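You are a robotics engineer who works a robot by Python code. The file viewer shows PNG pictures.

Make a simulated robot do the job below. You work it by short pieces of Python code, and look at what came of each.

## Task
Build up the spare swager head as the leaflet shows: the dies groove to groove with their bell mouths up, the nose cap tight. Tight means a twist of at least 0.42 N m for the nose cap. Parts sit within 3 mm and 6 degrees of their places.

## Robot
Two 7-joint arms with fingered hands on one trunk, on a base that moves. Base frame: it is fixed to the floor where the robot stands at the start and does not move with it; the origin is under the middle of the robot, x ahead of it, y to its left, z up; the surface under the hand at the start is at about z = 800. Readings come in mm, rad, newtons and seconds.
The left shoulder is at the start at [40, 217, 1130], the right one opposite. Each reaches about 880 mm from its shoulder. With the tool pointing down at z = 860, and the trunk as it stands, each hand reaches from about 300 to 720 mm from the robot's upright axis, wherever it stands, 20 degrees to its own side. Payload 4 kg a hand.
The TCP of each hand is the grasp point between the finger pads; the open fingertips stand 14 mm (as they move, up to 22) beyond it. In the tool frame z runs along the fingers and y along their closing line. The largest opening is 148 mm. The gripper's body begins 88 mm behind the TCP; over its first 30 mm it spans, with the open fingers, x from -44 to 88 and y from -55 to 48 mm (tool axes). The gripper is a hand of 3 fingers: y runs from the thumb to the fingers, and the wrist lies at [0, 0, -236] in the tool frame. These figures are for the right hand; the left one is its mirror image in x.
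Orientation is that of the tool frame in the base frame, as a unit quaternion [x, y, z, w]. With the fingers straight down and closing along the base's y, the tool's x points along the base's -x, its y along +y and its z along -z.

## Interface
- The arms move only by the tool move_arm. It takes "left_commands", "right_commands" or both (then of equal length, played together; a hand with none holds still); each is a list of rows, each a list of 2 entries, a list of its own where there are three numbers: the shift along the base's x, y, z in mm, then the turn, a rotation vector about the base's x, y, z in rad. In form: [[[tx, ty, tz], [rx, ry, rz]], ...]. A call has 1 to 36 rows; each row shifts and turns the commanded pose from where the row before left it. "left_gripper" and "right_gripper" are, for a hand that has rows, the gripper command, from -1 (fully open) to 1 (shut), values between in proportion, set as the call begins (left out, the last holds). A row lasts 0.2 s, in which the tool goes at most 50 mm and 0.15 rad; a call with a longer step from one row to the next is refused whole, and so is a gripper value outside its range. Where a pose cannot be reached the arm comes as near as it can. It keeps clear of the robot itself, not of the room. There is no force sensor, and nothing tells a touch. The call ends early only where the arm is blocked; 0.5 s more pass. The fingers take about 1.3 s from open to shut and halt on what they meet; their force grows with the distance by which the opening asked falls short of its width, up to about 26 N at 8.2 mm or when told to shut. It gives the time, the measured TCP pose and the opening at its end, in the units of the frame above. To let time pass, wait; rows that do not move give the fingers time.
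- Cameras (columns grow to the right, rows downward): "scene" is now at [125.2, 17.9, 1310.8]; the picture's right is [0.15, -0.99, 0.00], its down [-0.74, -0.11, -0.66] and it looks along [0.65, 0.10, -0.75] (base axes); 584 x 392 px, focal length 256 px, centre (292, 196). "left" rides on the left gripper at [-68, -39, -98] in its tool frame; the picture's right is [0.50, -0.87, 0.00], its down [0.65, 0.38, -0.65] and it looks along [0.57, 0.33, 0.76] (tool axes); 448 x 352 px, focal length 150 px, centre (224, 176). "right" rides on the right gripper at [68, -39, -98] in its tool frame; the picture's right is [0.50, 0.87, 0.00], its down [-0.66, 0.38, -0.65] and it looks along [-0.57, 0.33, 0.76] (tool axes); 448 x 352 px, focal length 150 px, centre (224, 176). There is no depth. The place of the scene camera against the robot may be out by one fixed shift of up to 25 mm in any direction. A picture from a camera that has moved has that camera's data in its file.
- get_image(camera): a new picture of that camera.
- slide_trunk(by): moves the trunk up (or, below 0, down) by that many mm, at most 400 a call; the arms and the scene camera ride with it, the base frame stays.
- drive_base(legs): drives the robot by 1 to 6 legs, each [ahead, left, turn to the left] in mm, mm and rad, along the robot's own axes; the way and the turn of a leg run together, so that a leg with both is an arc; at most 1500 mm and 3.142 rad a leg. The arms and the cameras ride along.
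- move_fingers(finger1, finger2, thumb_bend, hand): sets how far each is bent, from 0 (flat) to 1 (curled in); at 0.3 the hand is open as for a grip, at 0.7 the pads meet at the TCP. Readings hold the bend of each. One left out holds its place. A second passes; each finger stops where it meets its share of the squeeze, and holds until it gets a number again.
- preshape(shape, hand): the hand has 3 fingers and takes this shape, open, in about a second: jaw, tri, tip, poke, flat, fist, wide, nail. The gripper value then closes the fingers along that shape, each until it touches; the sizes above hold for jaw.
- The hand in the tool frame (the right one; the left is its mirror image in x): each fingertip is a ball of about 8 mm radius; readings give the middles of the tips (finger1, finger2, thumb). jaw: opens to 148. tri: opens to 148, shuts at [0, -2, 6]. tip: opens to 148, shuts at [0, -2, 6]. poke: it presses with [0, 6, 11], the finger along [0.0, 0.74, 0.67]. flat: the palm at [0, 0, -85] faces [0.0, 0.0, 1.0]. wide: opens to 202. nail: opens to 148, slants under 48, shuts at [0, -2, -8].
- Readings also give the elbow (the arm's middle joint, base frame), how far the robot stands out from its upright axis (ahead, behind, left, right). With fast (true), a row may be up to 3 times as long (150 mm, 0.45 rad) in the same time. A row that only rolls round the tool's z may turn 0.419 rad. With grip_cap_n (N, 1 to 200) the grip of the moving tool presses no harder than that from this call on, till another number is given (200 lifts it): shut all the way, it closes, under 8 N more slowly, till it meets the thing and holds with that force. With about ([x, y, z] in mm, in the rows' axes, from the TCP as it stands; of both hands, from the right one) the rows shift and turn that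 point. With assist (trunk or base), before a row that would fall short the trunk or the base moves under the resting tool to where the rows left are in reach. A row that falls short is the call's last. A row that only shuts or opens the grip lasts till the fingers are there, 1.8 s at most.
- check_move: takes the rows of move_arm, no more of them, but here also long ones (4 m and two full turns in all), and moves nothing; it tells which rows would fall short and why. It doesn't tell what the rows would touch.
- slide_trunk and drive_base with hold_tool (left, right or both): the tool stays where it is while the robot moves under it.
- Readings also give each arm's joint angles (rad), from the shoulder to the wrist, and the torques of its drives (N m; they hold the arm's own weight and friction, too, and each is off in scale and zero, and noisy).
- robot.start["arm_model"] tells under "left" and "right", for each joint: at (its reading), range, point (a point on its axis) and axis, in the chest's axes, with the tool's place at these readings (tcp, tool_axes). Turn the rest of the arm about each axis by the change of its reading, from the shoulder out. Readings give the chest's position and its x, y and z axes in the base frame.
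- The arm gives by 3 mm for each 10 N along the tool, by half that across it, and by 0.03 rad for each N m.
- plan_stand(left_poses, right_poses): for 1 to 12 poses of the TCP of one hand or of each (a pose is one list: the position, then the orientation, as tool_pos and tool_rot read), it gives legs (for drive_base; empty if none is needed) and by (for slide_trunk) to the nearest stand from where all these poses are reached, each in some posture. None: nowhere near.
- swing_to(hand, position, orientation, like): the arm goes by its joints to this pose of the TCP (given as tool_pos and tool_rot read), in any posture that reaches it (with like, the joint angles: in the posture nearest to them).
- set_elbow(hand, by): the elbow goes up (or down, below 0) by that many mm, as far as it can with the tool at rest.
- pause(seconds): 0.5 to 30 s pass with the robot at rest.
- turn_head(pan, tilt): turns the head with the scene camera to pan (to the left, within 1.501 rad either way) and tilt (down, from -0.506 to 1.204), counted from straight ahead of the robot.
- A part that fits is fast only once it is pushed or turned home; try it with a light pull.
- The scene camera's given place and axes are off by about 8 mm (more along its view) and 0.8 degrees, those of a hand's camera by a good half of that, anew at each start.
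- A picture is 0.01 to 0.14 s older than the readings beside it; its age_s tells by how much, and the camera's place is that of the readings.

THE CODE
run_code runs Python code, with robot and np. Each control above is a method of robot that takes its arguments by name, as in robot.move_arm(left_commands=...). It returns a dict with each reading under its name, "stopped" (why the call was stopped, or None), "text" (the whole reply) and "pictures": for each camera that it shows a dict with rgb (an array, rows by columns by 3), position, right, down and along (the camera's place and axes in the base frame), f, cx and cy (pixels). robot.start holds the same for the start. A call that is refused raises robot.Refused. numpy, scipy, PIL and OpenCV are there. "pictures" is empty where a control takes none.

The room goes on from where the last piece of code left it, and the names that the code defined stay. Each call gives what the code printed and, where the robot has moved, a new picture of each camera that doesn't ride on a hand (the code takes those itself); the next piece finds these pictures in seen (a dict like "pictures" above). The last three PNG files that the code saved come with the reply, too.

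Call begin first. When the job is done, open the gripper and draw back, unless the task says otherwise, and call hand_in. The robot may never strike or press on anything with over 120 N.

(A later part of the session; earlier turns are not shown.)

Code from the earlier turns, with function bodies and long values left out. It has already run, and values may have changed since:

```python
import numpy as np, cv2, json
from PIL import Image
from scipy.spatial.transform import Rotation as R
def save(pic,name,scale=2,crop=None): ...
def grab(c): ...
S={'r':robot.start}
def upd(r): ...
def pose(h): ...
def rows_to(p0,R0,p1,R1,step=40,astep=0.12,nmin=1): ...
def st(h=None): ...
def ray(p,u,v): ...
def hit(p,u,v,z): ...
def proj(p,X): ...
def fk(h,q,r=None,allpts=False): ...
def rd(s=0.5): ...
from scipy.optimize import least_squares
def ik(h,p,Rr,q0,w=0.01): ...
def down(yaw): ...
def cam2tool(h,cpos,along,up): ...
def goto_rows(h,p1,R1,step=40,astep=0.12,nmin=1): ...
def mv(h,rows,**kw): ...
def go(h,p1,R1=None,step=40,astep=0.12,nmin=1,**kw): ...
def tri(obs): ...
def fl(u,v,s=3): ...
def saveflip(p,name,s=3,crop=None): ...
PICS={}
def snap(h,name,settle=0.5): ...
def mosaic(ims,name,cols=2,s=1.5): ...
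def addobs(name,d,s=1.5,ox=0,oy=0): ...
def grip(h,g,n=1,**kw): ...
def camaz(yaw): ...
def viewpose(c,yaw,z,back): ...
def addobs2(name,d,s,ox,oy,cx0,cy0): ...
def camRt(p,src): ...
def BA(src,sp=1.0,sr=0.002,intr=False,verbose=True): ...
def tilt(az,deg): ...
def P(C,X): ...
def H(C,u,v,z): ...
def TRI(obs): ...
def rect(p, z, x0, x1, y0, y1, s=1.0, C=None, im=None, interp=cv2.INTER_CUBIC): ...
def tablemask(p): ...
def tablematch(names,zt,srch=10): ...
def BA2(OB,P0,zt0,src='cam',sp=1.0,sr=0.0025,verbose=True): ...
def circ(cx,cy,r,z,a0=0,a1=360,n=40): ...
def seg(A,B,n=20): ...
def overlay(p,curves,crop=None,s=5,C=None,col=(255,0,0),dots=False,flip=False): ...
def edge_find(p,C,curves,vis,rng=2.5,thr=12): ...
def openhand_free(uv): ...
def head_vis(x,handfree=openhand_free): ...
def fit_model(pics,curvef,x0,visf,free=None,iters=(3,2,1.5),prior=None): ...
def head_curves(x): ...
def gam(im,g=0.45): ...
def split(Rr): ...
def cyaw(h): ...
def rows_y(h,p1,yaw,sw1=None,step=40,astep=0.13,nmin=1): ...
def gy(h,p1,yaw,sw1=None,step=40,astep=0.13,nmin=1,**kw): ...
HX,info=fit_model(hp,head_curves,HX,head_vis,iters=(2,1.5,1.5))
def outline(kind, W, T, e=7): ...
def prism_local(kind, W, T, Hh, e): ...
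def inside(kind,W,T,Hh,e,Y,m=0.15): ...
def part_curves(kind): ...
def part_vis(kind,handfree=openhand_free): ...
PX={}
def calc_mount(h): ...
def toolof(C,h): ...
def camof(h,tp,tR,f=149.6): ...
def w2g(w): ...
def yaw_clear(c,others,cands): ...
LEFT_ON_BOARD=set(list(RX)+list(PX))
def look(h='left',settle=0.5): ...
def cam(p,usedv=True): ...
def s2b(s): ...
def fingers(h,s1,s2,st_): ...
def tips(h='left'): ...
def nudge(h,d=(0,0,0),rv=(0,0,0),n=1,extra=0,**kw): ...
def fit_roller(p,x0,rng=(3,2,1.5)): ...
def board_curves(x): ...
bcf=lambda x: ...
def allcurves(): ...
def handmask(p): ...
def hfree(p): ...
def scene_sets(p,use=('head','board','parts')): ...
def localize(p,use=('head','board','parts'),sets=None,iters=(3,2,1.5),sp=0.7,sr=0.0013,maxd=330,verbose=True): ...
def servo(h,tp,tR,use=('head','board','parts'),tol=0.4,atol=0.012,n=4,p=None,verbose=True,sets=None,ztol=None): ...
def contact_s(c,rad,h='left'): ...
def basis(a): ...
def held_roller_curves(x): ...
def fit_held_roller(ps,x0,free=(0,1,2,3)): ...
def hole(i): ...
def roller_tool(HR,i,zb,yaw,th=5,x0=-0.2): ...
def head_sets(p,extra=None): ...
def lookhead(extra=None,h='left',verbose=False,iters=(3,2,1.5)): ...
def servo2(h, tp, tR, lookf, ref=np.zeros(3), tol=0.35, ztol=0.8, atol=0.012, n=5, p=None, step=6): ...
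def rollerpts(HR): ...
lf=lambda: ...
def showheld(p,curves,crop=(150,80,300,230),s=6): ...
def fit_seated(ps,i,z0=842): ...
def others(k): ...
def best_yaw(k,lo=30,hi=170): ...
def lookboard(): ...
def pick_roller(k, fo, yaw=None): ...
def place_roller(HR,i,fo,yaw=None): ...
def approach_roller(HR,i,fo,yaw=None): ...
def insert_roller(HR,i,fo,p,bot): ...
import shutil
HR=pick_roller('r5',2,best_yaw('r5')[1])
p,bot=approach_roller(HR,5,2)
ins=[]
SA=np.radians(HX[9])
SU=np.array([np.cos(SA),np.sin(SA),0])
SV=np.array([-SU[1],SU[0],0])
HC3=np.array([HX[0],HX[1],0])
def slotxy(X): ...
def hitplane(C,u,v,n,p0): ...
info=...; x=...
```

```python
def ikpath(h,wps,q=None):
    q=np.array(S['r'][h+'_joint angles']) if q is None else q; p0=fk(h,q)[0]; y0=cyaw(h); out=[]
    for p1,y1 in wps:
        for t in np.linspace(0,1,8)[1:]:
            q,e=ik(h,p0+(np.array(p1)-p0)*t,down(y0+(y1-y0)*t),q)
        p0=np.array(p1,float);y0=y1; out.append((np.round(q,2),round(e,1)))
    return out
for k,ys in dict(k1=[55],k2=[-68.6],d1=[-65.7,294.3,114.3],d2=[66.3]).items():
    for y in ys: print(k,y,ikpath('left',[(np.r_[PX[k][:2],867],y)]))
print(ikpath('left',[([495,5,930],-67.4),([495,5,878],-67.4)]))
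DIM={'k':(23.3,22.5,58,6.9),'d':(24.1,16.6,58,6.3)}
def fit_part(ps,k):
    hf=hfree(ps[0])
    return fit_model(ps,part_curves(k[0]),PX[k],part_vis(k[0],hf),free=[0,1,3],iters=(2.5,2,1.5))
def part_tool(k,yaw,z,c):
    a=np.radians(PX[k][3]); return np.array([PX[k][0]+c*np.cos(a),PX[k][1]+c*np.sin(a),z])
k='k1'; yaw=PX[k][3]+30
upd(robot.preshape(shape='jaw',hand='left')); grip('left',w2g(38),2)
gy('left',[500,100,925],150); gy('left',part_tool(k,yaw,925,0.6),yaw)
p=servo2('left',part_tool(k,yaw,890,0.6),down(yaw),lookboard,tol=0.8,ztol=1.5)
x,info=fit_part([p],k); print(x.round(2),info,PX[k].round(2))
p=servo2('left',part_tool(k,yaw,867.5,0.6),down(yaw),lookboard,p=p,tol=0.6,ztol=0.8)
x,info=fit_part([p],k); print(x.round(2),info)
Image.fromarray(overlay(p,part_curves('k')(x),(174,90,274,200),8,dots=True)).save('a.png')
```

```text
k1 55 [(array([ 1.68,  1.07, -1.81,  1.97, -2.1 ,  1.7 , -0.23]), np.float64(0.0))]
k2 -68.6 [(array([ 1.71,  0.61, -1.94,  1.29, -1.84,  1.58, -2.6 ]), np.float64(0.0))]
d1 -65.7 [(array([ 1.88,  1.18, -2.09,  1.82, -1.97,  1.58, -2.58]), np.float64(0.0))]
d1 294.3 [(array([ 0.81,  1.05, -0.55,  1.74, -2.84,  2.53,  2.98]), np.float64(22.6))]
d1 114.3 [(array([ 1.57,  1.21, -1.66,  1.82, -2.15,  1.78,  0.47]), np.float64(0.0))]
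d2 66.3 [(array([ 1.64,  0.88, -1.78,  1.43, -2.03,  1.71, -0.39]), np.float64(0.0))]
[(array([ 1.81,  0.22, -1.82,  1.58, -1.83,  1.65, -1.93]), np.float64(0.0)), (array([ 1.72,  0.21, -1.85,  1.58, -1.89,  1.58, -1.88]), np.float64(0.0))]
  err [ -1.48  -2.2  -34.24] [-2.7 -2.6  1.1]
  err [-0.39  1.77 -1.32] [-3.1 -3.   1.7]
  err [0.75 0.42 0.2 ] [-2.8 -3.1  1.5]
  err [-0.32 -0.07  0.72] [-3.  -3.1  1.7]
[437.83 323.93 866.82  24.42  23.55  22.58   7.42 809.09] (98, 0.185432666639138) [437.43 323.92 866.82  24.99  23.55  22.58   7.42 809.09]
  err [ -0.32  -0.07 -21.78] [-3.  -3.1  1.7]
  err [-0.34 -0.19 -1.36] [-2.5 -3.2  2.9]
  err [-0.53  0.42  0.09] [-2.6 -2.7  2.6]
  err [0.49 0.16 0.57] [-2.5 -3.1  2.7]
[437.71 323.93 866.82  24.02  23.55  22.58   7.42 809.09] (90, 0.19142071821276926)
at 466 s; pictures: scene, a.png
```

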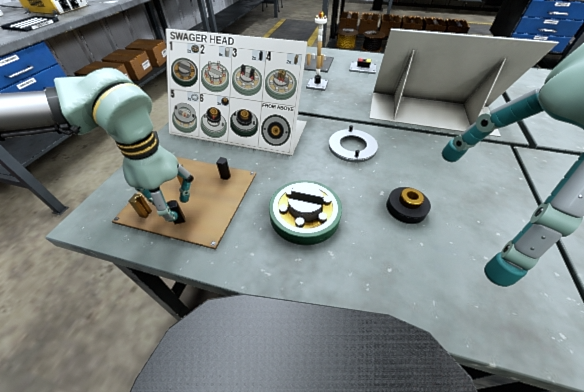

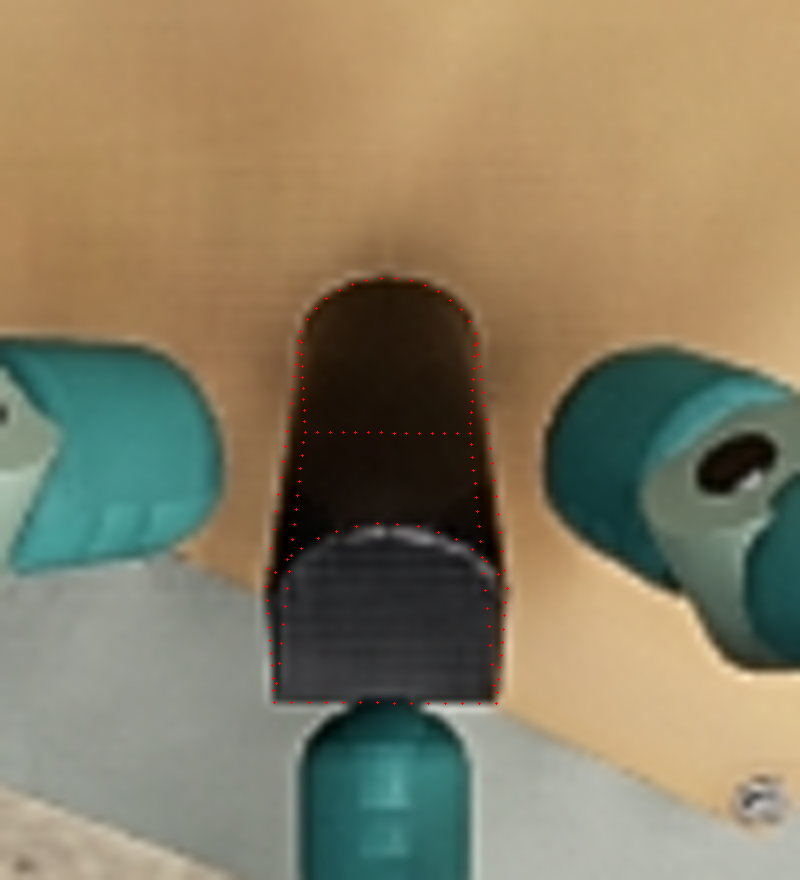

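```python
RNOM=R.from_matrix(np.array([[-0.866025,-0.5,0],np.cross([0,0,-1],[-0.866025,-0.5,0]),[0,0,-1]]).T)  # part -> tool
def held_pose(x): return np.array(x[:3]),R.from_rotvec(x[3:6])*RNOM
def held_curves(kind):
    def f(x):
        cv,_=prism_local(kind,x[6],x[7],x[8],x[9]); t,Rp=held_pose(x); return [Rp.apply(c)+t for c in cv]
    return f
def tealmask(p):
    im=cv2.GaussianBlur(p['rgb'],(0,0),0.6).astype(float); r,g,b=im[...,0],im[...,1],im[...,2]
    m=((g>1.25*r+4)&(b>1.25*r+4)).astype(np.uint8); m=cv2.morphologyEx(m,cv2.MORPH_OPEN,np.ones((3,3)))
    return cv2.dilate(m,np.ones((5,5)))
def held_vis(kind,p,Hvis=None):
    tm=tealmask(p)
    def vf(x):
        t,Rp=held_pose(x); Ri=Rp.inv()
        def vis(ci,X,uv,C):
            a=Ri.apply(X-t)
            if a[2]>-0.1: return True
            if tm[int(uv[1]),int(uv[0])] or (Hvis and a[2]<-Hvis): return False
            d=Ri.apply(C['c']-X); d/=np.linalg.norm(d)
            return not inside(kind,x[6],x[7],x[8],x[9],a+np.arange(0.5,60,0.7)[:,None]*d)
        return vis
    return vf
def fit_held(p,kind,x0,Hvis=None,free=(0,1,2,3,4,5),prior=(3,3,0.35,.1,.1,.1),iters=(3,2,1.5,1.5)):
    q=dict(p,C=camof(p['h'],np.zeros(3),R.identity()))
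    x,info=fit_model([q],held_curves(kind),x0,held_vis(kind,p,Hvis),free=free,iters=iters,prior=prior)
    return x,info,q
def held_init(p,x,kind):
    t=p['vtR'].inv().apply(x[:3]-p['vtp']); Rp=p['vtR'].inv()*R.from_euler('z',x[3],degrees=True)
    return np.r_[t,(Rp*RNOM.inv()).as_rotvec(),DIM[kind]]
def hs(x): return 'top %s rot(deg) %s'%(x[:3].round(2),np.degrees(x[3:6]).round(2))
H0=held_init(p,x,'k'); print(hs(H0))
xx,info,q=fit_held(p,'k',H0); print('before',hs(xx),info)
r=grip('left',1,1,grip_cap_n=20); r=grip('left',1,2); print(tips())
p=look(); x1,info,q=fit_held(p,'k',H0); print('closed',hs(x1),info); a=overlay(q,held_curves('k')(x1),(184,110,264,190),8,dots=True)
nudge('left',[0,0,12],n=4); LEFT_ON_BOARD.discard(k)
p=look(); x2,info,q=fit_held(p,'k',x1); print('lifted',hs(x2),info,tips()); b=overlay(q,held_curves('k')(x2),(184,110,264,190),8,dots=True)
mosaic([a,b],'a.png',s=1)
```

```text
top [-0.07 -0.23  0.11] rot(deg) [0.23 0.02 0.82]
before top [ 0.11 -0.15  0.35] rot(deg) [ 0.38 -0.17  0.53] (103, 0.2019660670965938)
(array([17.9, 17.2, 16.8]), array([6.7, 5. , 5.5]), 20.2)
closed top [ 0.52  1.38 -0.24] rot(deg) [ 0.34 -0.17 -1.09] (84, 0.2415766156226533)
lifted top [-0.28  1.64 -1.41] rot(deg) [ 0.18  0.43 -3.19] (83, 0.1935087703031586) (array([18.6, 17.2, 15.9]), array([4.9, 5. , 4.7]), 20.0)
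at 470 s; pictures: scene, a.png
```

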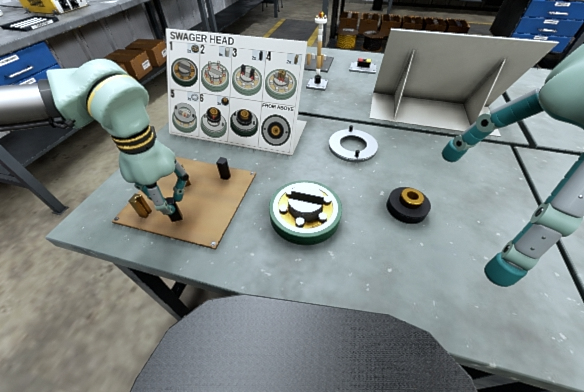

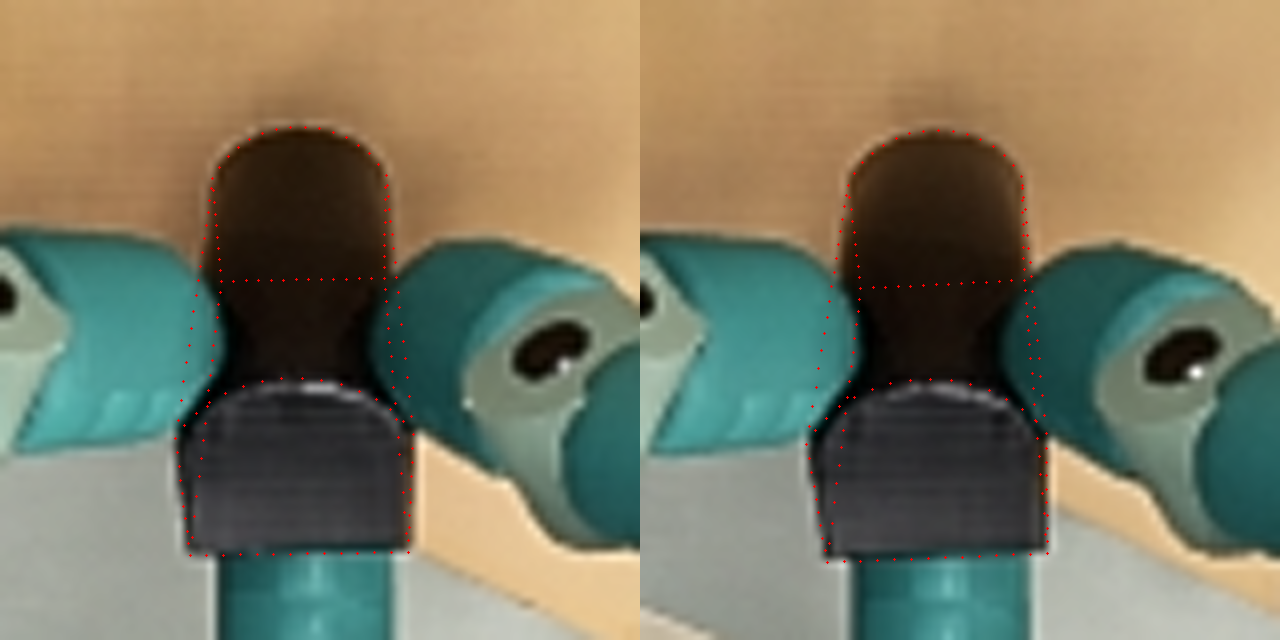

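```python
nudge('left',[0,0,70],n=5); gy('left',[440,200,945],100); gy('left',[420,170,945],180)
def held_vis(kind,p,Hvis=None):
    tm=tealmask(p); tm2=cv2.dilate(tm,np.ones((5,5)))
    def vf(x):
        t,Rp=held_pose(x); Ri=Rp.inv()
        def vis(ci,X,uv,C):
            a=Ri.apply(X-t)
            if a[2]>-0.1: return ci==0 or not (tm2 if kind=='k' else tm*0)[int(uv[1]),int(uv[0])]
            if tm2[int(uv[1]),int(uv[0])] or (Hvis and a[2]<-Hvis): return False
            d=Ri.apply(C['c']-X); d/=np.linalg.norm(d)
            return not inside(kind,x[6],x[7],x[8],x[9],a+np.arange(0.5,60,0.7)[:,None]*d)
        return vis
    return vf
p=look(); x0=x1.copy(); x0[2]=0
x2,info,q=fit_held(p,'k',x0); print('held',hs(x2),info,tips())
mosaic([overlay(q,held_curves('k')(x2),(194,118,254,188),11,dots=True),overlay(dict(q,rgb=gam(q['rgb'],0.5)),[],(194,118,254,188),11)],'a.png',s=1)
```

```text
held top [ 0.74  3.66 -0.08] rot(deg) [ 2.3  -0.1  -4.74] (63, 0.1684515807486944) (array([18.8, 17.5, 14.9]), array([4.7, 5.7, 5.1]), 20.3)
at 477 s; pictures: scene, a.png
```

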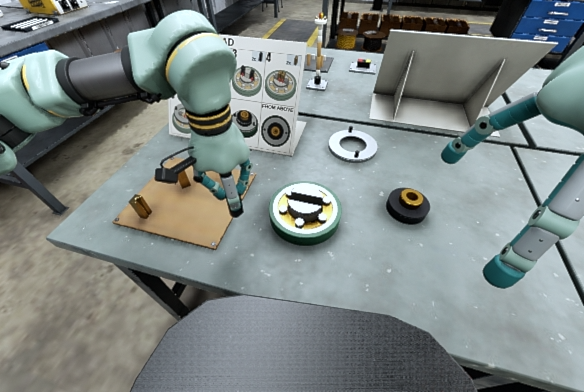

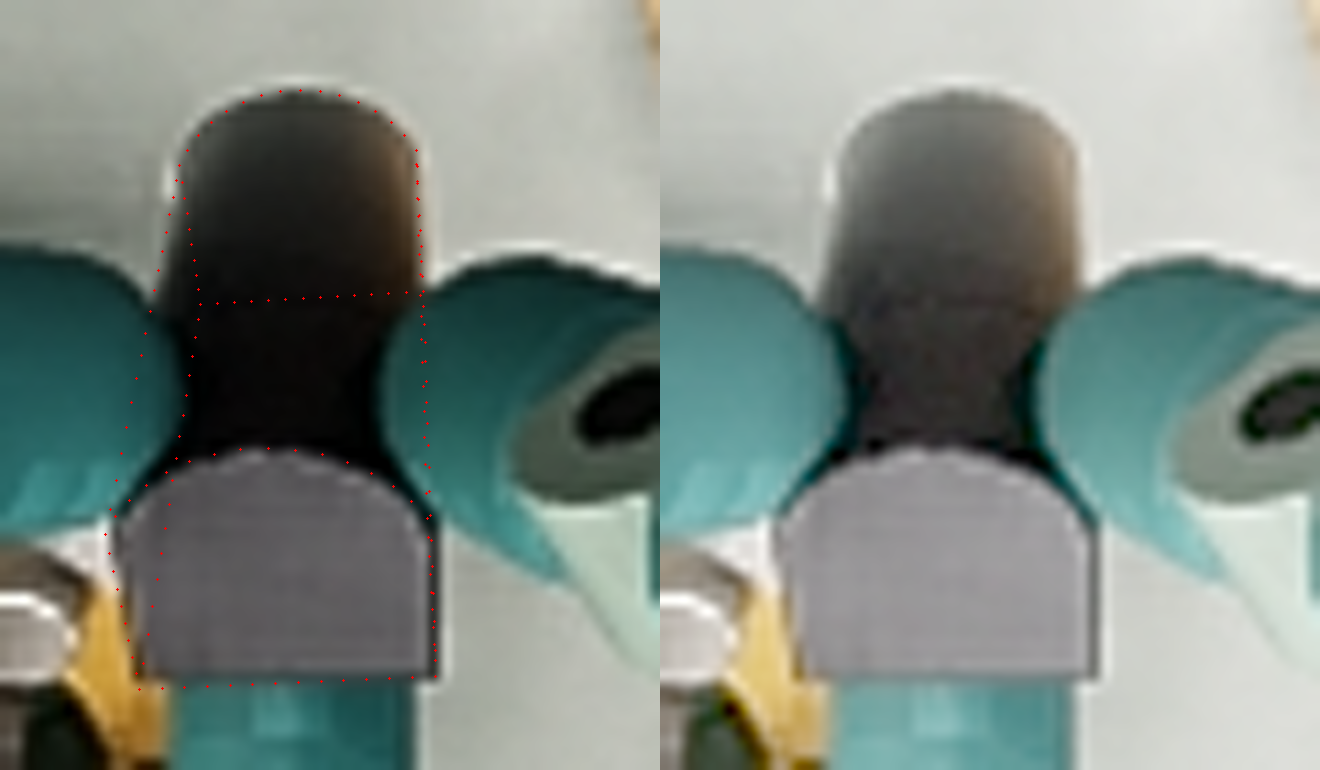

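```python
def fit_held(p,kind,x0,Hvis=None,free=(0,1,2,3,4,5),prior=(3,3,0.35,.1,.1,.1),iters=(3,2,1.5,1.5),wback=2.0):
    C=camof(p['h'],np.zeros(3),R.identity()); q=dict(p,C=C); im=p['rgb'].astype(np.float32)
    qb=dict(q,rgb=np.repeat(((im[...,1]+im[...,2])/2-im[...,0])[...,None],3,2))
    x=np.array(x0,float); x0=np.array(x0,float); free=list(free); cf=held_curves(kind); vf=held_vis(kind,p,Hvis); tm=tealmask(p)
    for rng in iters:
        cv=cf(x); v=vf(x)
        E1=edge_find(q,C,cv,lambda ci,X,uv,C:ci!=0 and v(ci,X,uv,C),rng)
        E2=edge_find(qb,C,cv[:1],lambda ci,X,uv,C:abs(uv[0]-223)<8,rng,thr=8) if kind=='k' else edge_find(q,C,cv[:1],lambda *a:True,rng)
        E=E1+E2; w=np.r_[np.ones(len(E1)),np.full(len(E2),wback)]
        off=np.r_[0,np.cumsum([len(c) for c in cv])]; I=np.array([off[e[0]]+e[1] for e in E]); U=np.array([e[2] for e in E]); N=np.array([e[3] for e in E])
        def f(y):
            xx=x.copy(); xx[free]=y; e=((P(C,np.vstack(cf(xx))[I])-U)*N).sum(1)/0.4
            return np.r_[w*np.sign(e)*np.sqrt(np.log1p(e*e)),(y-x0[free])/np.array(prior)*2]
        s=least_squares(f,x[free],x_scale=np.array(prior)); x[free]=s.x
    return x,(len(E),round(0.4*float(np.median(np.abs(s.fun[:len(E)]))),2)),q
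x0=x2.copy(); x0[2]=0; x0[5]=np.radians(-2)
x2,info,q=fit_held(p,'k',x0); print('held',hs(x2),info,tips())
rd(3); p=look(); x3,info,q=fit_held(p,'k',x0); print('held',hs(x3),info,tips())
rd(3); p=look(); x3,info,q=fit_held(p,'k',x0); print('held',hs(x3),info,tips())
Image.fromarray(overlay(q,held_curves('k')(x3),(194,118,254,188),11,dots=True)).save('a.png')
```

```text
held top [ 0.98  3.59 -0.01] rot(deg) [ 2.16 -0.39 -2.4 ] (49, 0.12) (array([18.8, 17.5, 14.9]), array([4.7, 5.7, 5.1]), 20.3)
held top [ 0.93  3.64 -0.01] rot(deg) [ 2.16 -0.36 -1.73] (46, 0.11) (array([19.4, 17.9, 14.9]), array([5.9, 6.2, 5.1]), 20.3)
held top [ 0.88  3.62 -0.02] rot(deg) [ 2.16 -0.35 -1.87] (47, 0.1) (array([18.1, 17.9, 14.9]), array([4.7, 6.2, 5.1]), 20.4)
at 484 s; pictures: scene, a.png
```

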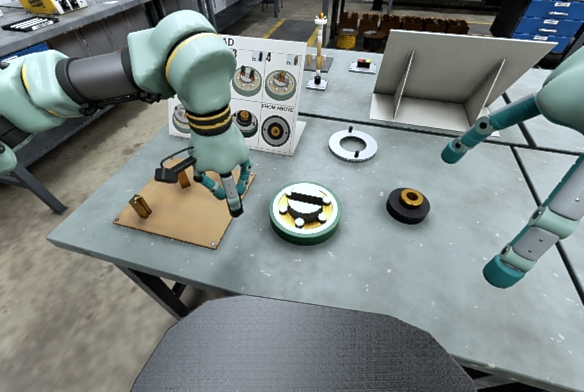

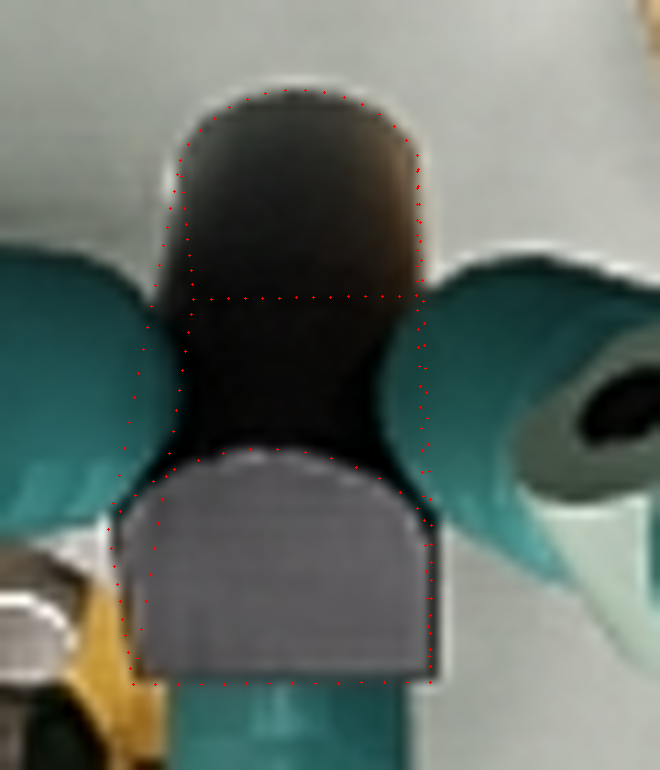

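```python
def slot_tool(x,side,face,u,zb):
    # part's middle at u along the slot, bottom at zb, facing +-slot direction
    t,Rp=held_pose(x); Rw=R.from_euler('z',HX[9]+(0 if face>0 else 180),degrees=True); Rt=Rw*Rp.inv()
    bot=t+Rp.apply([0,0,-x[8]]); return HC3+SU*u+[0,0,zb]-Rt.apply(bot),Rt,bot
def heldpts(kind,x): return np.vstack(held_curves(kind)(x))
def slot_state(p,x):
    t,Rp=held_pose(x); Rw=p['vtR']*Rp; top=p['vtp']+p['vtR'].apply(t); bot=top+Rw.apply([0,0,-x[8]]); f=Rw.apply([1,0,0])
    return 'top %s bottom %s facing %.1f'%(slotxy(top).round(2),slotxy(bot).round(2),(np.degrees(np.arctan2(f[1],f[0]))-HX[9]+90)%360-90)
HK=x3.copy(); HK[5]=np.radians(-1.6); kind='k'; U=29.6; FACE=1
tp,tR,bot=slot_tool(HK,1,FACE,U,885); sw,yw=split(tR); print(tp,yw)
gy('left',tp,yw,sw)
lf=lambda: lookhead(heldpts(kind,HK))
p=servo2('left',*slot_tool(HK,1,FACE,U,875)[:2],lf,bot,tol=0.8,ztol=1.5)
x4,info,q=fit_held(p,kind,HK); print('held',hs(x4),info,slot_state(p,x4))
p=servo2('left',*slot_tool(HK,1,FACE,U,867.5)[:2],lf,bot,p=p,tol=0.5,ztol=1)
x4,info,q=fit_held(p,kind,HK); print('held',hs(x4),info,slot_state(p,x4))
mosaic([showheld(p,held_curves(kind)(HK),(174,90,274,195),7),overlay(dict(p,rgb=gam(p['rgb'],0.5)),[],(174,90,274,195),7)],'a.png',s=1)
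```

```text
[505.61716565  66.22731507 942.83518397] 111.02486392437247
  err [  0.45   0.78 -10.56] [10.2 -0.2 -3.4]
  err [ 0.19 -0.91 -0.01] [11.1 -0.6 -3.2]
  err [-0.1  -0.21  0.67] [10.5 -0.6 -1.8]
held top [1.12 2.87 0.02] rot(deg) [ 1.4  -1.13 -1.43] (43, 0.15) top [ 30.58  -0.8  932.26] bottom [ 30.29   0.22 874.27] facing -0.1
  err [-0.1  -0.21 -6.83] [10.5 -0.6 -1.8]
  err [ 1.02 -0.57  0.1 ] [10.8 -0.4 -2.7]
  err [ 0.69 -0.17  0.11] [10.9 -0.4 -2.7]
  err [0.42 0.59 1.14] [10.  -0.9 -2.9]
  err [-0.8   0.14  0.03] [10.9 -0.9 -2.2]
  err [ 0.13 -0.02  0.01] [10.  -0.6 -2.5]
held top [1.22 3.29 0.02] rot(deg) [ 1.87 -1.41 -1.99] (40, 0.18) top [ 30.04  -0.28 925.43] bottom [ 30.25   0.47 867.44] facing 0.5
at 498 s; pictures: scene, a.png
```

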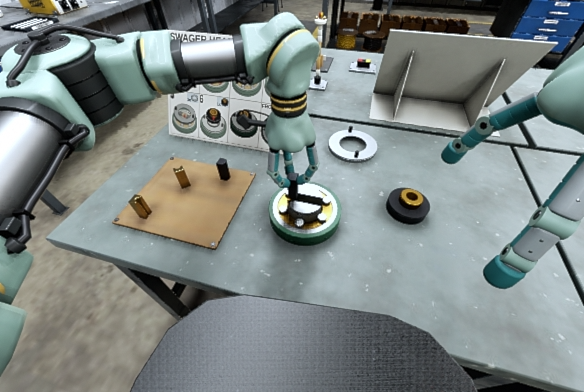

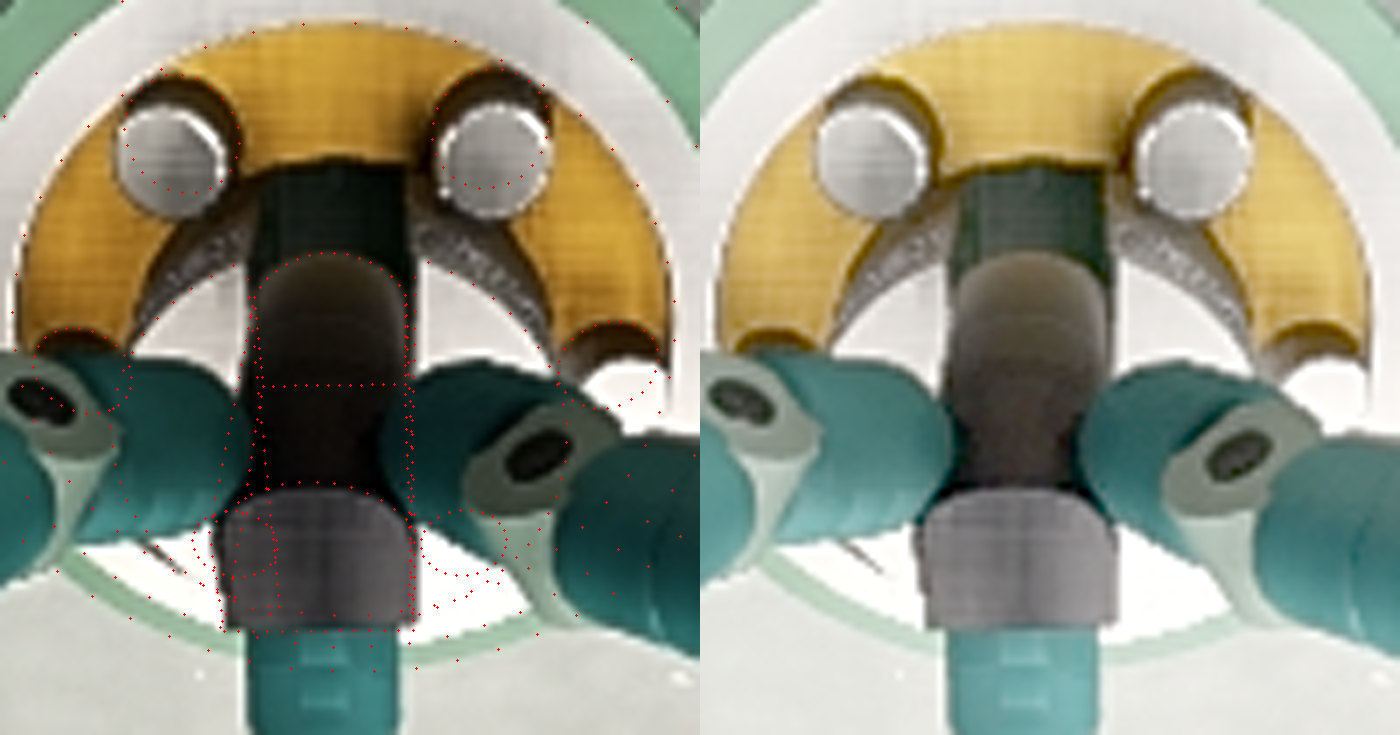

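```python
ims=[]
for zb,tol in [(858,0.9),(846,0.9),(835,0.6)]:
    p=servo2('left',*slot_tool(HK,1,FACE,U,zb)[:2],lf,bot,p=p,tol=tol,ztol=1.5,step=3,n=3,atol=0.008)
    x4,info,q=fit_held(p,kind,HK); print('held',hs(x4),info,slot_state(p,x4),tips()[0]); print('   model',slot_state(p,HK))
    ims.append(showheld(p,held_curves(kind)(HK),(184,100,264,195),6))
    if np.linalg.norm(x4[:2]-HK[:2])>1.5: break
mosaic(ims,'a.png',cols=3,s=1)
```

```text
err [ 0.13 -0.02 -9.49] [10.  -0.6 -2.5]
  err [-0.19 -0.08  0.01] [ 0.5 -3.4 -2.9]
held top [1.19 3.64 0.04] rot(deg) [ 1.84 -1.49 -2.25] (39, 0.16) top [ 29.48  -0.5  915.93] bottom [ 30.27   0.55 857.95] facing 0.8 [18.7 17.2 14.9]
   model top [ 29.76  -0.38 915.99] bottom [ 29.7   -0.18 857.99] facing 0.2
  err [ -0.19  -0.08 -11.99] [ 0.5 -3.4 -2.9]
  err [ 0.24  0.12 -0.66] [ 1.3 -3.  -4.2]
held top [0.9  3.42 0.  ] rot(deg) [ 2.78  0.01 -2.  ] (45, 0.24) top [ 29.63  -0.12 904.63] bottom [ 29.53  -0.68 846.63] facing 0.6 [18.7 17.2 14.9]
   model top [ 29.55   0.06 904.66] bottom [ 29.45   0.22 846.66] facing 0.2
  err [  0.24   0.12 -11.66] [ 1.3 -3.  -4.2]
  err [-0.36  0.81 -0.06] [ 1.  -3.  -3.7]
  err [-0.32 -0.4   0.05] [ 1.1 -2.5 -3. ]
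held top [ 1.24  3.54 -0.09] rot(deg) [ 3.69 -3.12 -1.56] (37, 0.1) top [ 29.84  -0.64 893.02] bottom [ 32.96  -0.47 835.1 ] facing 0.1 [18.7 17.2 14.9]
   model top [ 30.12  -0.41 892.95] bottom [ 30.04  -0.27 834.95] facing 0.2
at 505 s; pictures: scene, a.png
```

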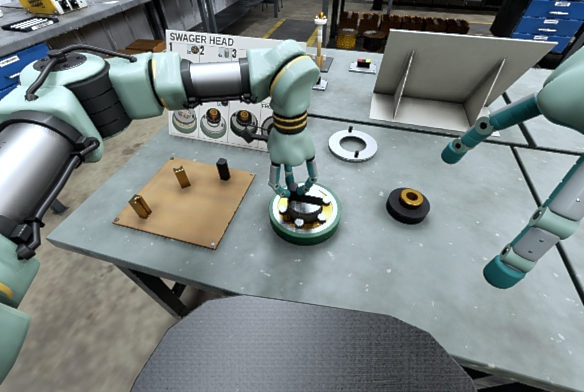

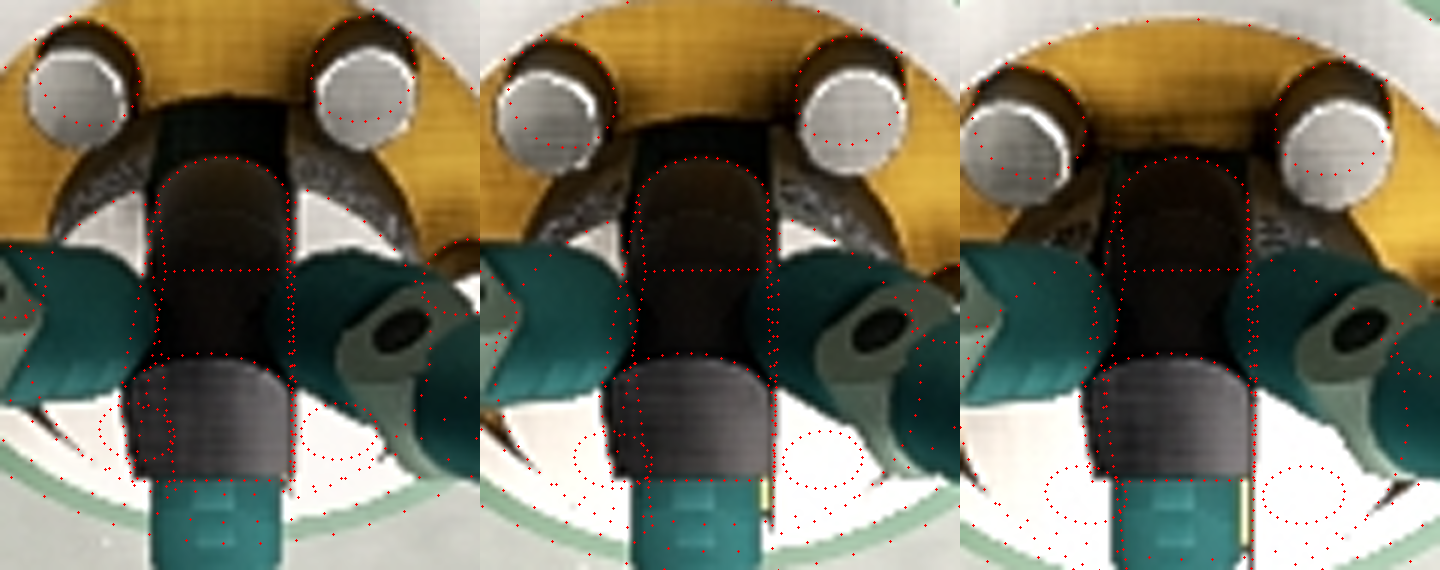

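```python
ims=[]
for zb,U_,tol in [(834,29.2,0.7),(827,29.2,1.0),(821.5,29.8,0.8)]:
    p=servo2('left',*slot_tool(HK,1,FACE,U_,zb)[:2],lf,bot,p=p,tol=tol,ztol=1.0,step=2,n=2,atol=0.012)
    x4,info,q=fit_held(p,kind,HK,Hvis=25); print('held',hs(x4),info,tips()[0]); print('   model',slot_state(p,HK))
    ims.append(showheld(p,held_curves(kind)(HK),(184,100,264,195),6))
    if np.linalg.norm(x4[:2]-HK[:2])>1.5: break
mosaic(ims,'a.png',cols=3,s=1)
```

```text
err [-0.37 -0.8  -0.95] [ 1.1 -2.5 -3. ]
  err [-0.03  0.43 -0.93] [ 1.5 -3.2 -2.7]
held top [ 1.35  3.71 -0.03] rot(deg) [ 3.13 -2.49 -1.77] (21, 0.05) [19.6 18.8 14.9]
   model top [ 28.88  -0.25 892.93] bottom [ 28.78  -0.08 834.93] facing 0.2
  err [-0.03  0.43 -7.93] [ 1.5 -3.2 -2.7]
  err [-0.17 -0.22  0.32] [ 1.8 -3.6 -3.3]
held top [ 1.28  3.59 -0.06] rot(deg) [ 2.24 -2.85 -1.93] (21, 0.12) [19.6 18.8 14.9]
   model top [ 29.57  -0.34 884.68] bottom [ 29.44  -0.14 826.68] facing 0.2
  err [-0.1   0.37 -5.18] [ 1.8 -3.6 -3.3]
  err [ 0.34 -0.24 -0.13] [ 0.6 -3.  -3.4]
held top [ 1.39  3.43 -0.05] rot(deg) [ 2.48 -2.85 -1.24] (19, 0.09) [19.6 18.8 14.9]
   model top [ 30.05   0.2  879.63] bottom [ 30.     0.37 821.63] facing 0.2
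at 510 s; pictures: scene, a.png
```

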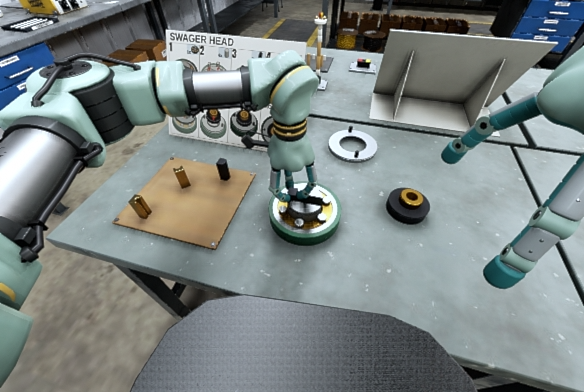

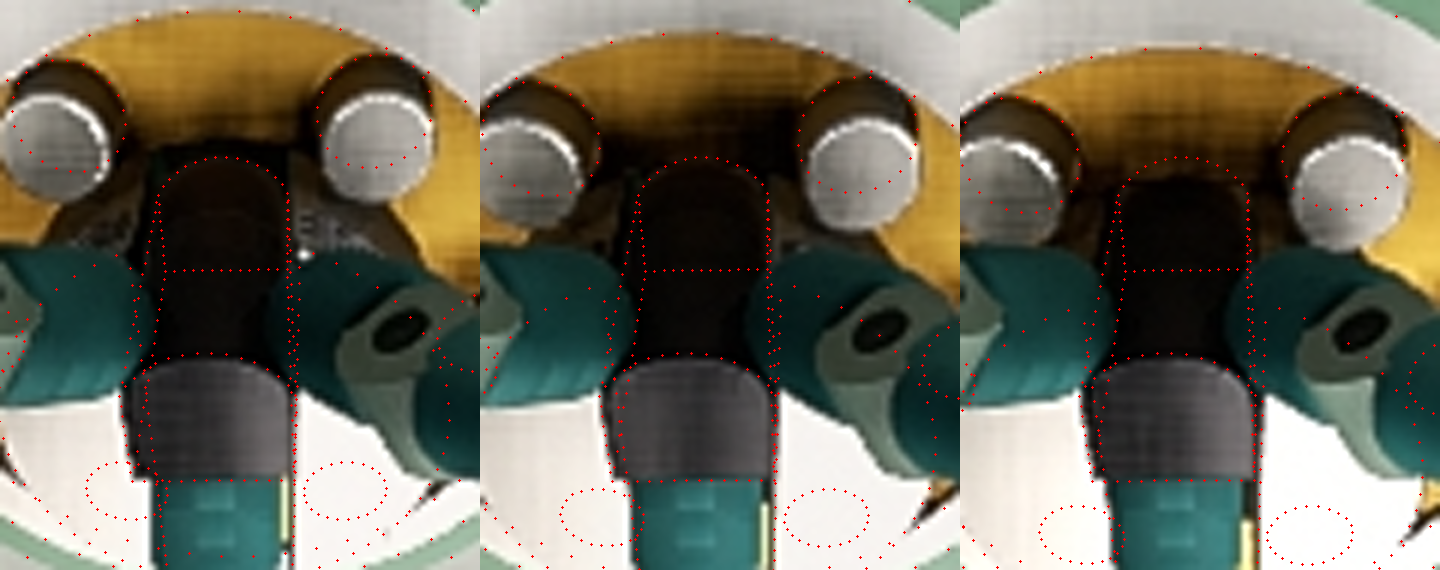

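```python
print(fingers('left',23.5,22.5,19.5)); rd(0.5); pa=look()
nudge('left',[0,0,30],n=6); p=lookhead()
def fit_slotpart(ps,kind,u,face,z=871,free=(0,1,2,3)):
    W,T,Hh,e=DIM[kind]
    def cf(x):
        cv,meta=prism_local(kind,W,T,Hh,e); Rz=R.from_euler('z',HX[9]+(0 if face>0 else 180)+x[3],degrees=True)
        return [Rz.apply(c)+HC3+SU*x[0]+SV*x[1]+[0,0,x[2]] for c,m_ in zip(cv,meta) if m_=='top']
    x,info=fit_model(ps,cf,[u,0,z,0],lambda x:(lambda *a:True),free=list(free),iters=(3,2,1.5),prior=np.array([3,2,5,5])[list(free)])
    return x,info,cf(x)
x,info,cv=fit_slotpart([p],'k',30,1); print(x.round(2),info)
mosaic([overlay(pa,[],(174,90,274,195),7),overlay(p,cv+head_curves(HX),(174,90,274,195),7,dots=True)],'a.png',s=1)
```

```text
(array([24.8, 24. , 22.1]), array([6.3, 5.9, 6. ]), 24.7)
[ 33.79  -0.74 878.47  -0.81] (45, 0.13321871953907177)
at 515 s; pictures: scene, a.png
```

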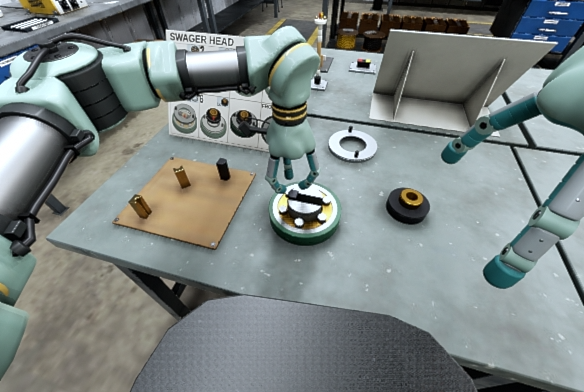

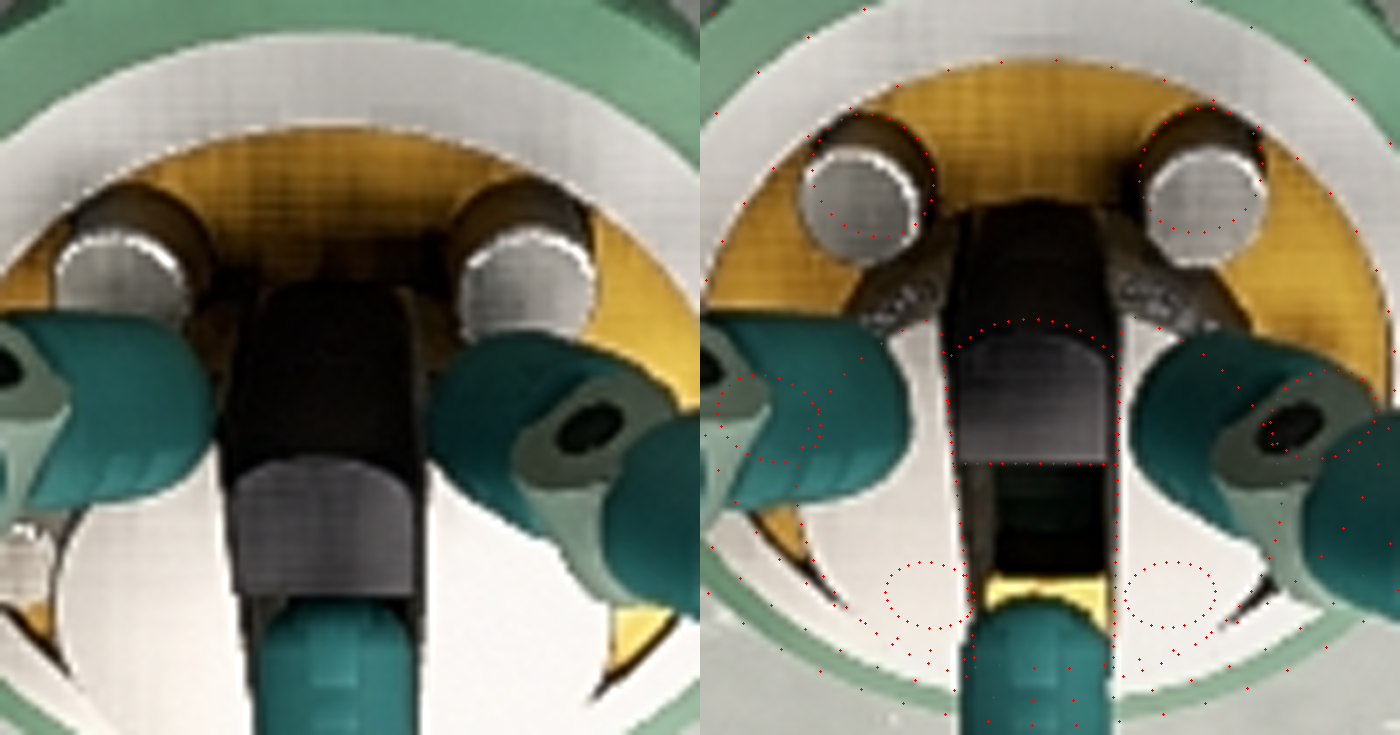

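```python
pk=p
upd(robot.preshape(shape='jaw',hand='left')); grip('left',-1,2)
gy('left',viewpose(HX[:2],22,915,-10),22); p2=lookhead(verbose=True)
gy('left',viewpose(HX[:2],-67,915,0),-67); p3=lookhead(verbose=True)
mosaic([overlay(dict(q,rgb=gam(q['rgb'],0.6)),[],(164,80,284,200),6) for q in (p2,p3)],'a.png',s=1); st('left')
```

```text
loc n 221 med px 0.14 shift [-0.42 -0.31  0.35] [-0.4  0.3  0.2] tool [487.6   35.69 916.1 ]
loc n 234 med px 0.21 shift [-0.13  0.27  0.39] [0.5 0.1 0.1] tool [496.55  35.18 916.89]
left t 523.5 [497.6  35.2 916.1] rot [ 0.552  0.834 -0.003 -0.003] w 147.1 j [1.826, 0.274, -1.88, 1.627, -1.796, 1.58, -1.925]
at 523 s; pictures: scene, a.png
```

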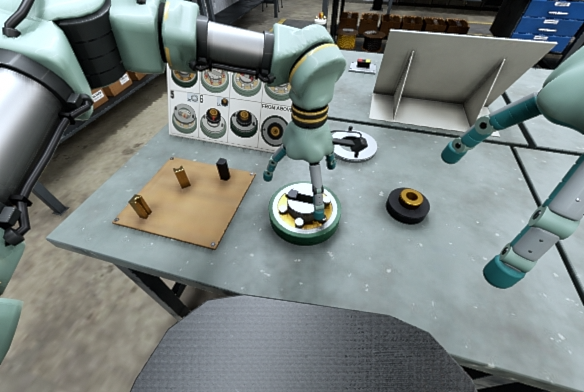

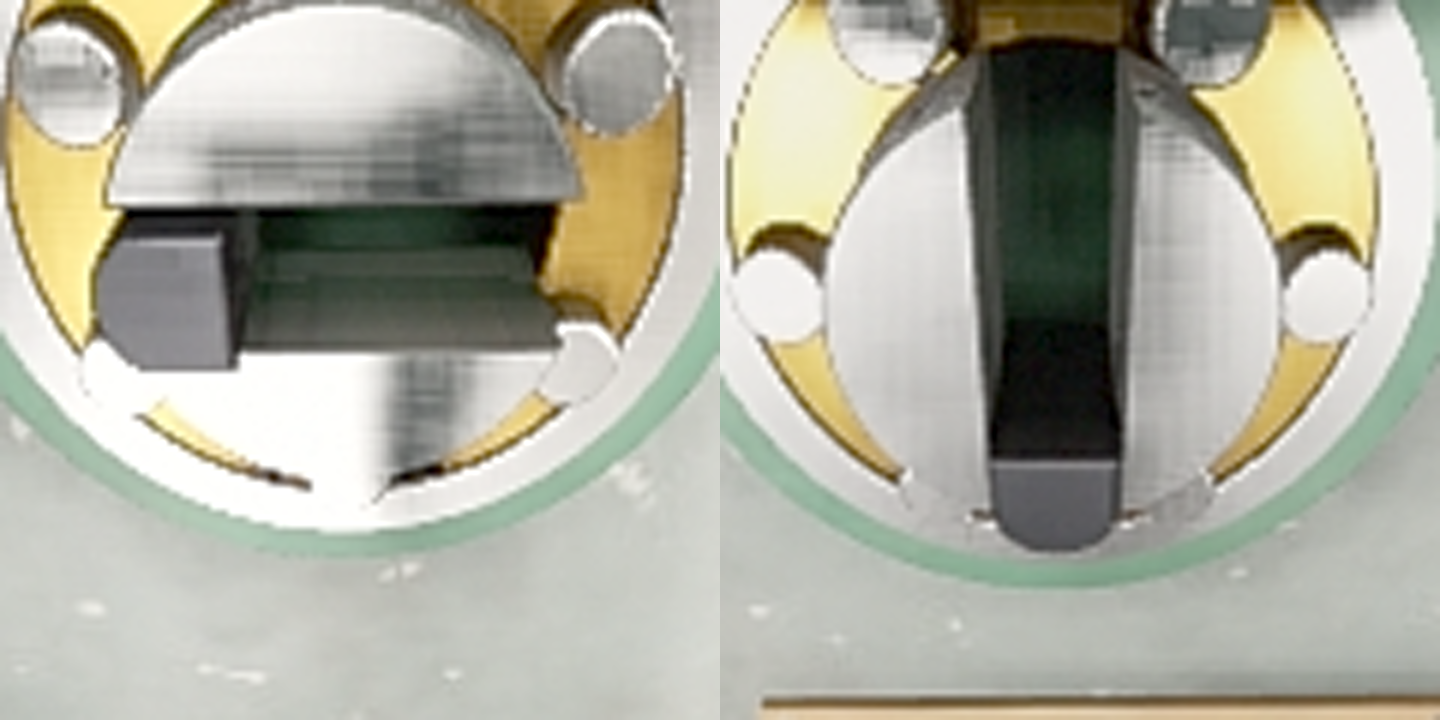

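```python
for obs in [[(p2['C'],164+223/6,80+235/6),(p3['C'],164+(991-720)/6,80+459/6),(pk['C'],174+(1108-700)/7,90+463/7)],
            [(p2['C'],164+237/6,80+369/6),(p3['C'],164+(1119-720)/6,80+459/6),(pk['C'],174+(959-700)/7,90+463/7)]]:
    X,e=TRI(obs); print(slotxy(X).round(2),e)
x,info,cv=fit_slotpart([p2,p3],'k',29.5,1,872); print(x.round(2),info)
```

```text
[ 18.5  -11.56 872.71] [[-0.2, 0.2], [0.2, -0.1], [0.3, 0.0]]
[ 18.63  11.33 872.53] [[-0.1, 0.3], [-0.4, -0.2], [-0.2, -0.0]]
[ 30.55   0.25 872.    -0.35] (103, 0.21490053602390766)
at 523 s; pictures: none, as the robot has not moved
```

```python
def hover_part(k,yaw,c,wopen,zg=867.3):
    upd(robot.preshape(shape='jaw',hand='left')); grip('left',w2g(wopen),2)
    p0=pose('left')[0]
    if p0[2]<920: gy('left',np.r_[p0[:2],925],cyaw('left'))
    gy('left',part_tool(k,yaw,925,c),yaw)
    p=servo2('left',part_tool(k,yaw,890,c),down(yaw),lookboard,tol=0.8,ztol=1.5,n=3)
    x,info=fit_part([p],k); print(x.round(2),info,PX[k].round(2)); assert np.linalg.norm(x[:2]-PX[k][:2])<1.5
    p=servo2('left',part_tool(k,yaw,zg,c),down(yaw),lookboard,p=p,tol=0.6,ztol=0.8)
    x,info=fit_part([p],k); print(x.round(2),info)
    Image.fromarray(overlay(p,part_curves(k[0])(x),(174,90,274,200),7,dots=True)).save('a.png')
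    return p,x
def close_part(k,p,x,w):
    kind=k[0]; H0=held_init(p,x,kind); print(hs(H0))
    r=grip('left',w2g(w),1,grip_cap_n=200); r=grip('left',w2g(w),2); print(tips())
    p=look(); x1,info,q=fit_held(p,kind,H0); print('closed',hs(x1),info); a=overlay(q,held_curves(kind)(x1),(184,110,264,190),8,dots=True)
    nudge('left',[0,0,12],n=4); LEFT_ON_BOARD.discard(k); x1[2]=H0[2]
    p=look(); x2,info,q=fit_held(p,kind,x1); print('lifted',hs(x2),info,tips()); b=overlay(q,held_curves(kind)(x2),(184,110,264,190),8,dots=True)
    mosaic([a,b],'b.png',s=1); x2[2]=H0[2]
    return x2
k='k2'; p,x=hover_part(k,PX[k][3]+30-360,0.6,38)
HK=close_part(k,p,x,17.5)
```

```text
err [  0.69   2.19 -33.78] [0.8 8.6 4.8]
  err [-0.25 -0.56 -1.03] [1.6 8.4 4.9]
[592.61 260.3  867.25 261.27  22.95  22.46   6.12 809.12] (100, 0.17617339496405557) [592.55 260.29 867.25 261.4   22.95  22.46   6.12 809.12]
  err [ -0.25  -0.56 -23.73] [1.6 8.4 4.9]
  err [-0.31  0.25  0.2 ] [0.1 8.5 5.9]
[592.58 260.36 867.25 262.06  22.95  22.46   6.12 809.12] (90, 0.19253715842129698)
top [ 0.92  0.15 -0.15] rot(deg) [ 0.45  0.18 -1.  ]
(array([17. , 16.9, 17.6]), array([4.4, 5.9, 5. ]), 22.2)
closed top [ 1.4   0.37 -0.17] rot(deg) [ 0.96 -0.46 -0.39] (47, 0.12)
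lifted top [ 1.28  0.33 -0.14] rot(deg) [ 0.87 -0.27 -0.73] (47, 0.11) (array([17. , 16.9, 17.6]), array([4.4, 5.9, 5. ]), 21.6)
at 540 s; pictures: scene, a.png, b.png
```

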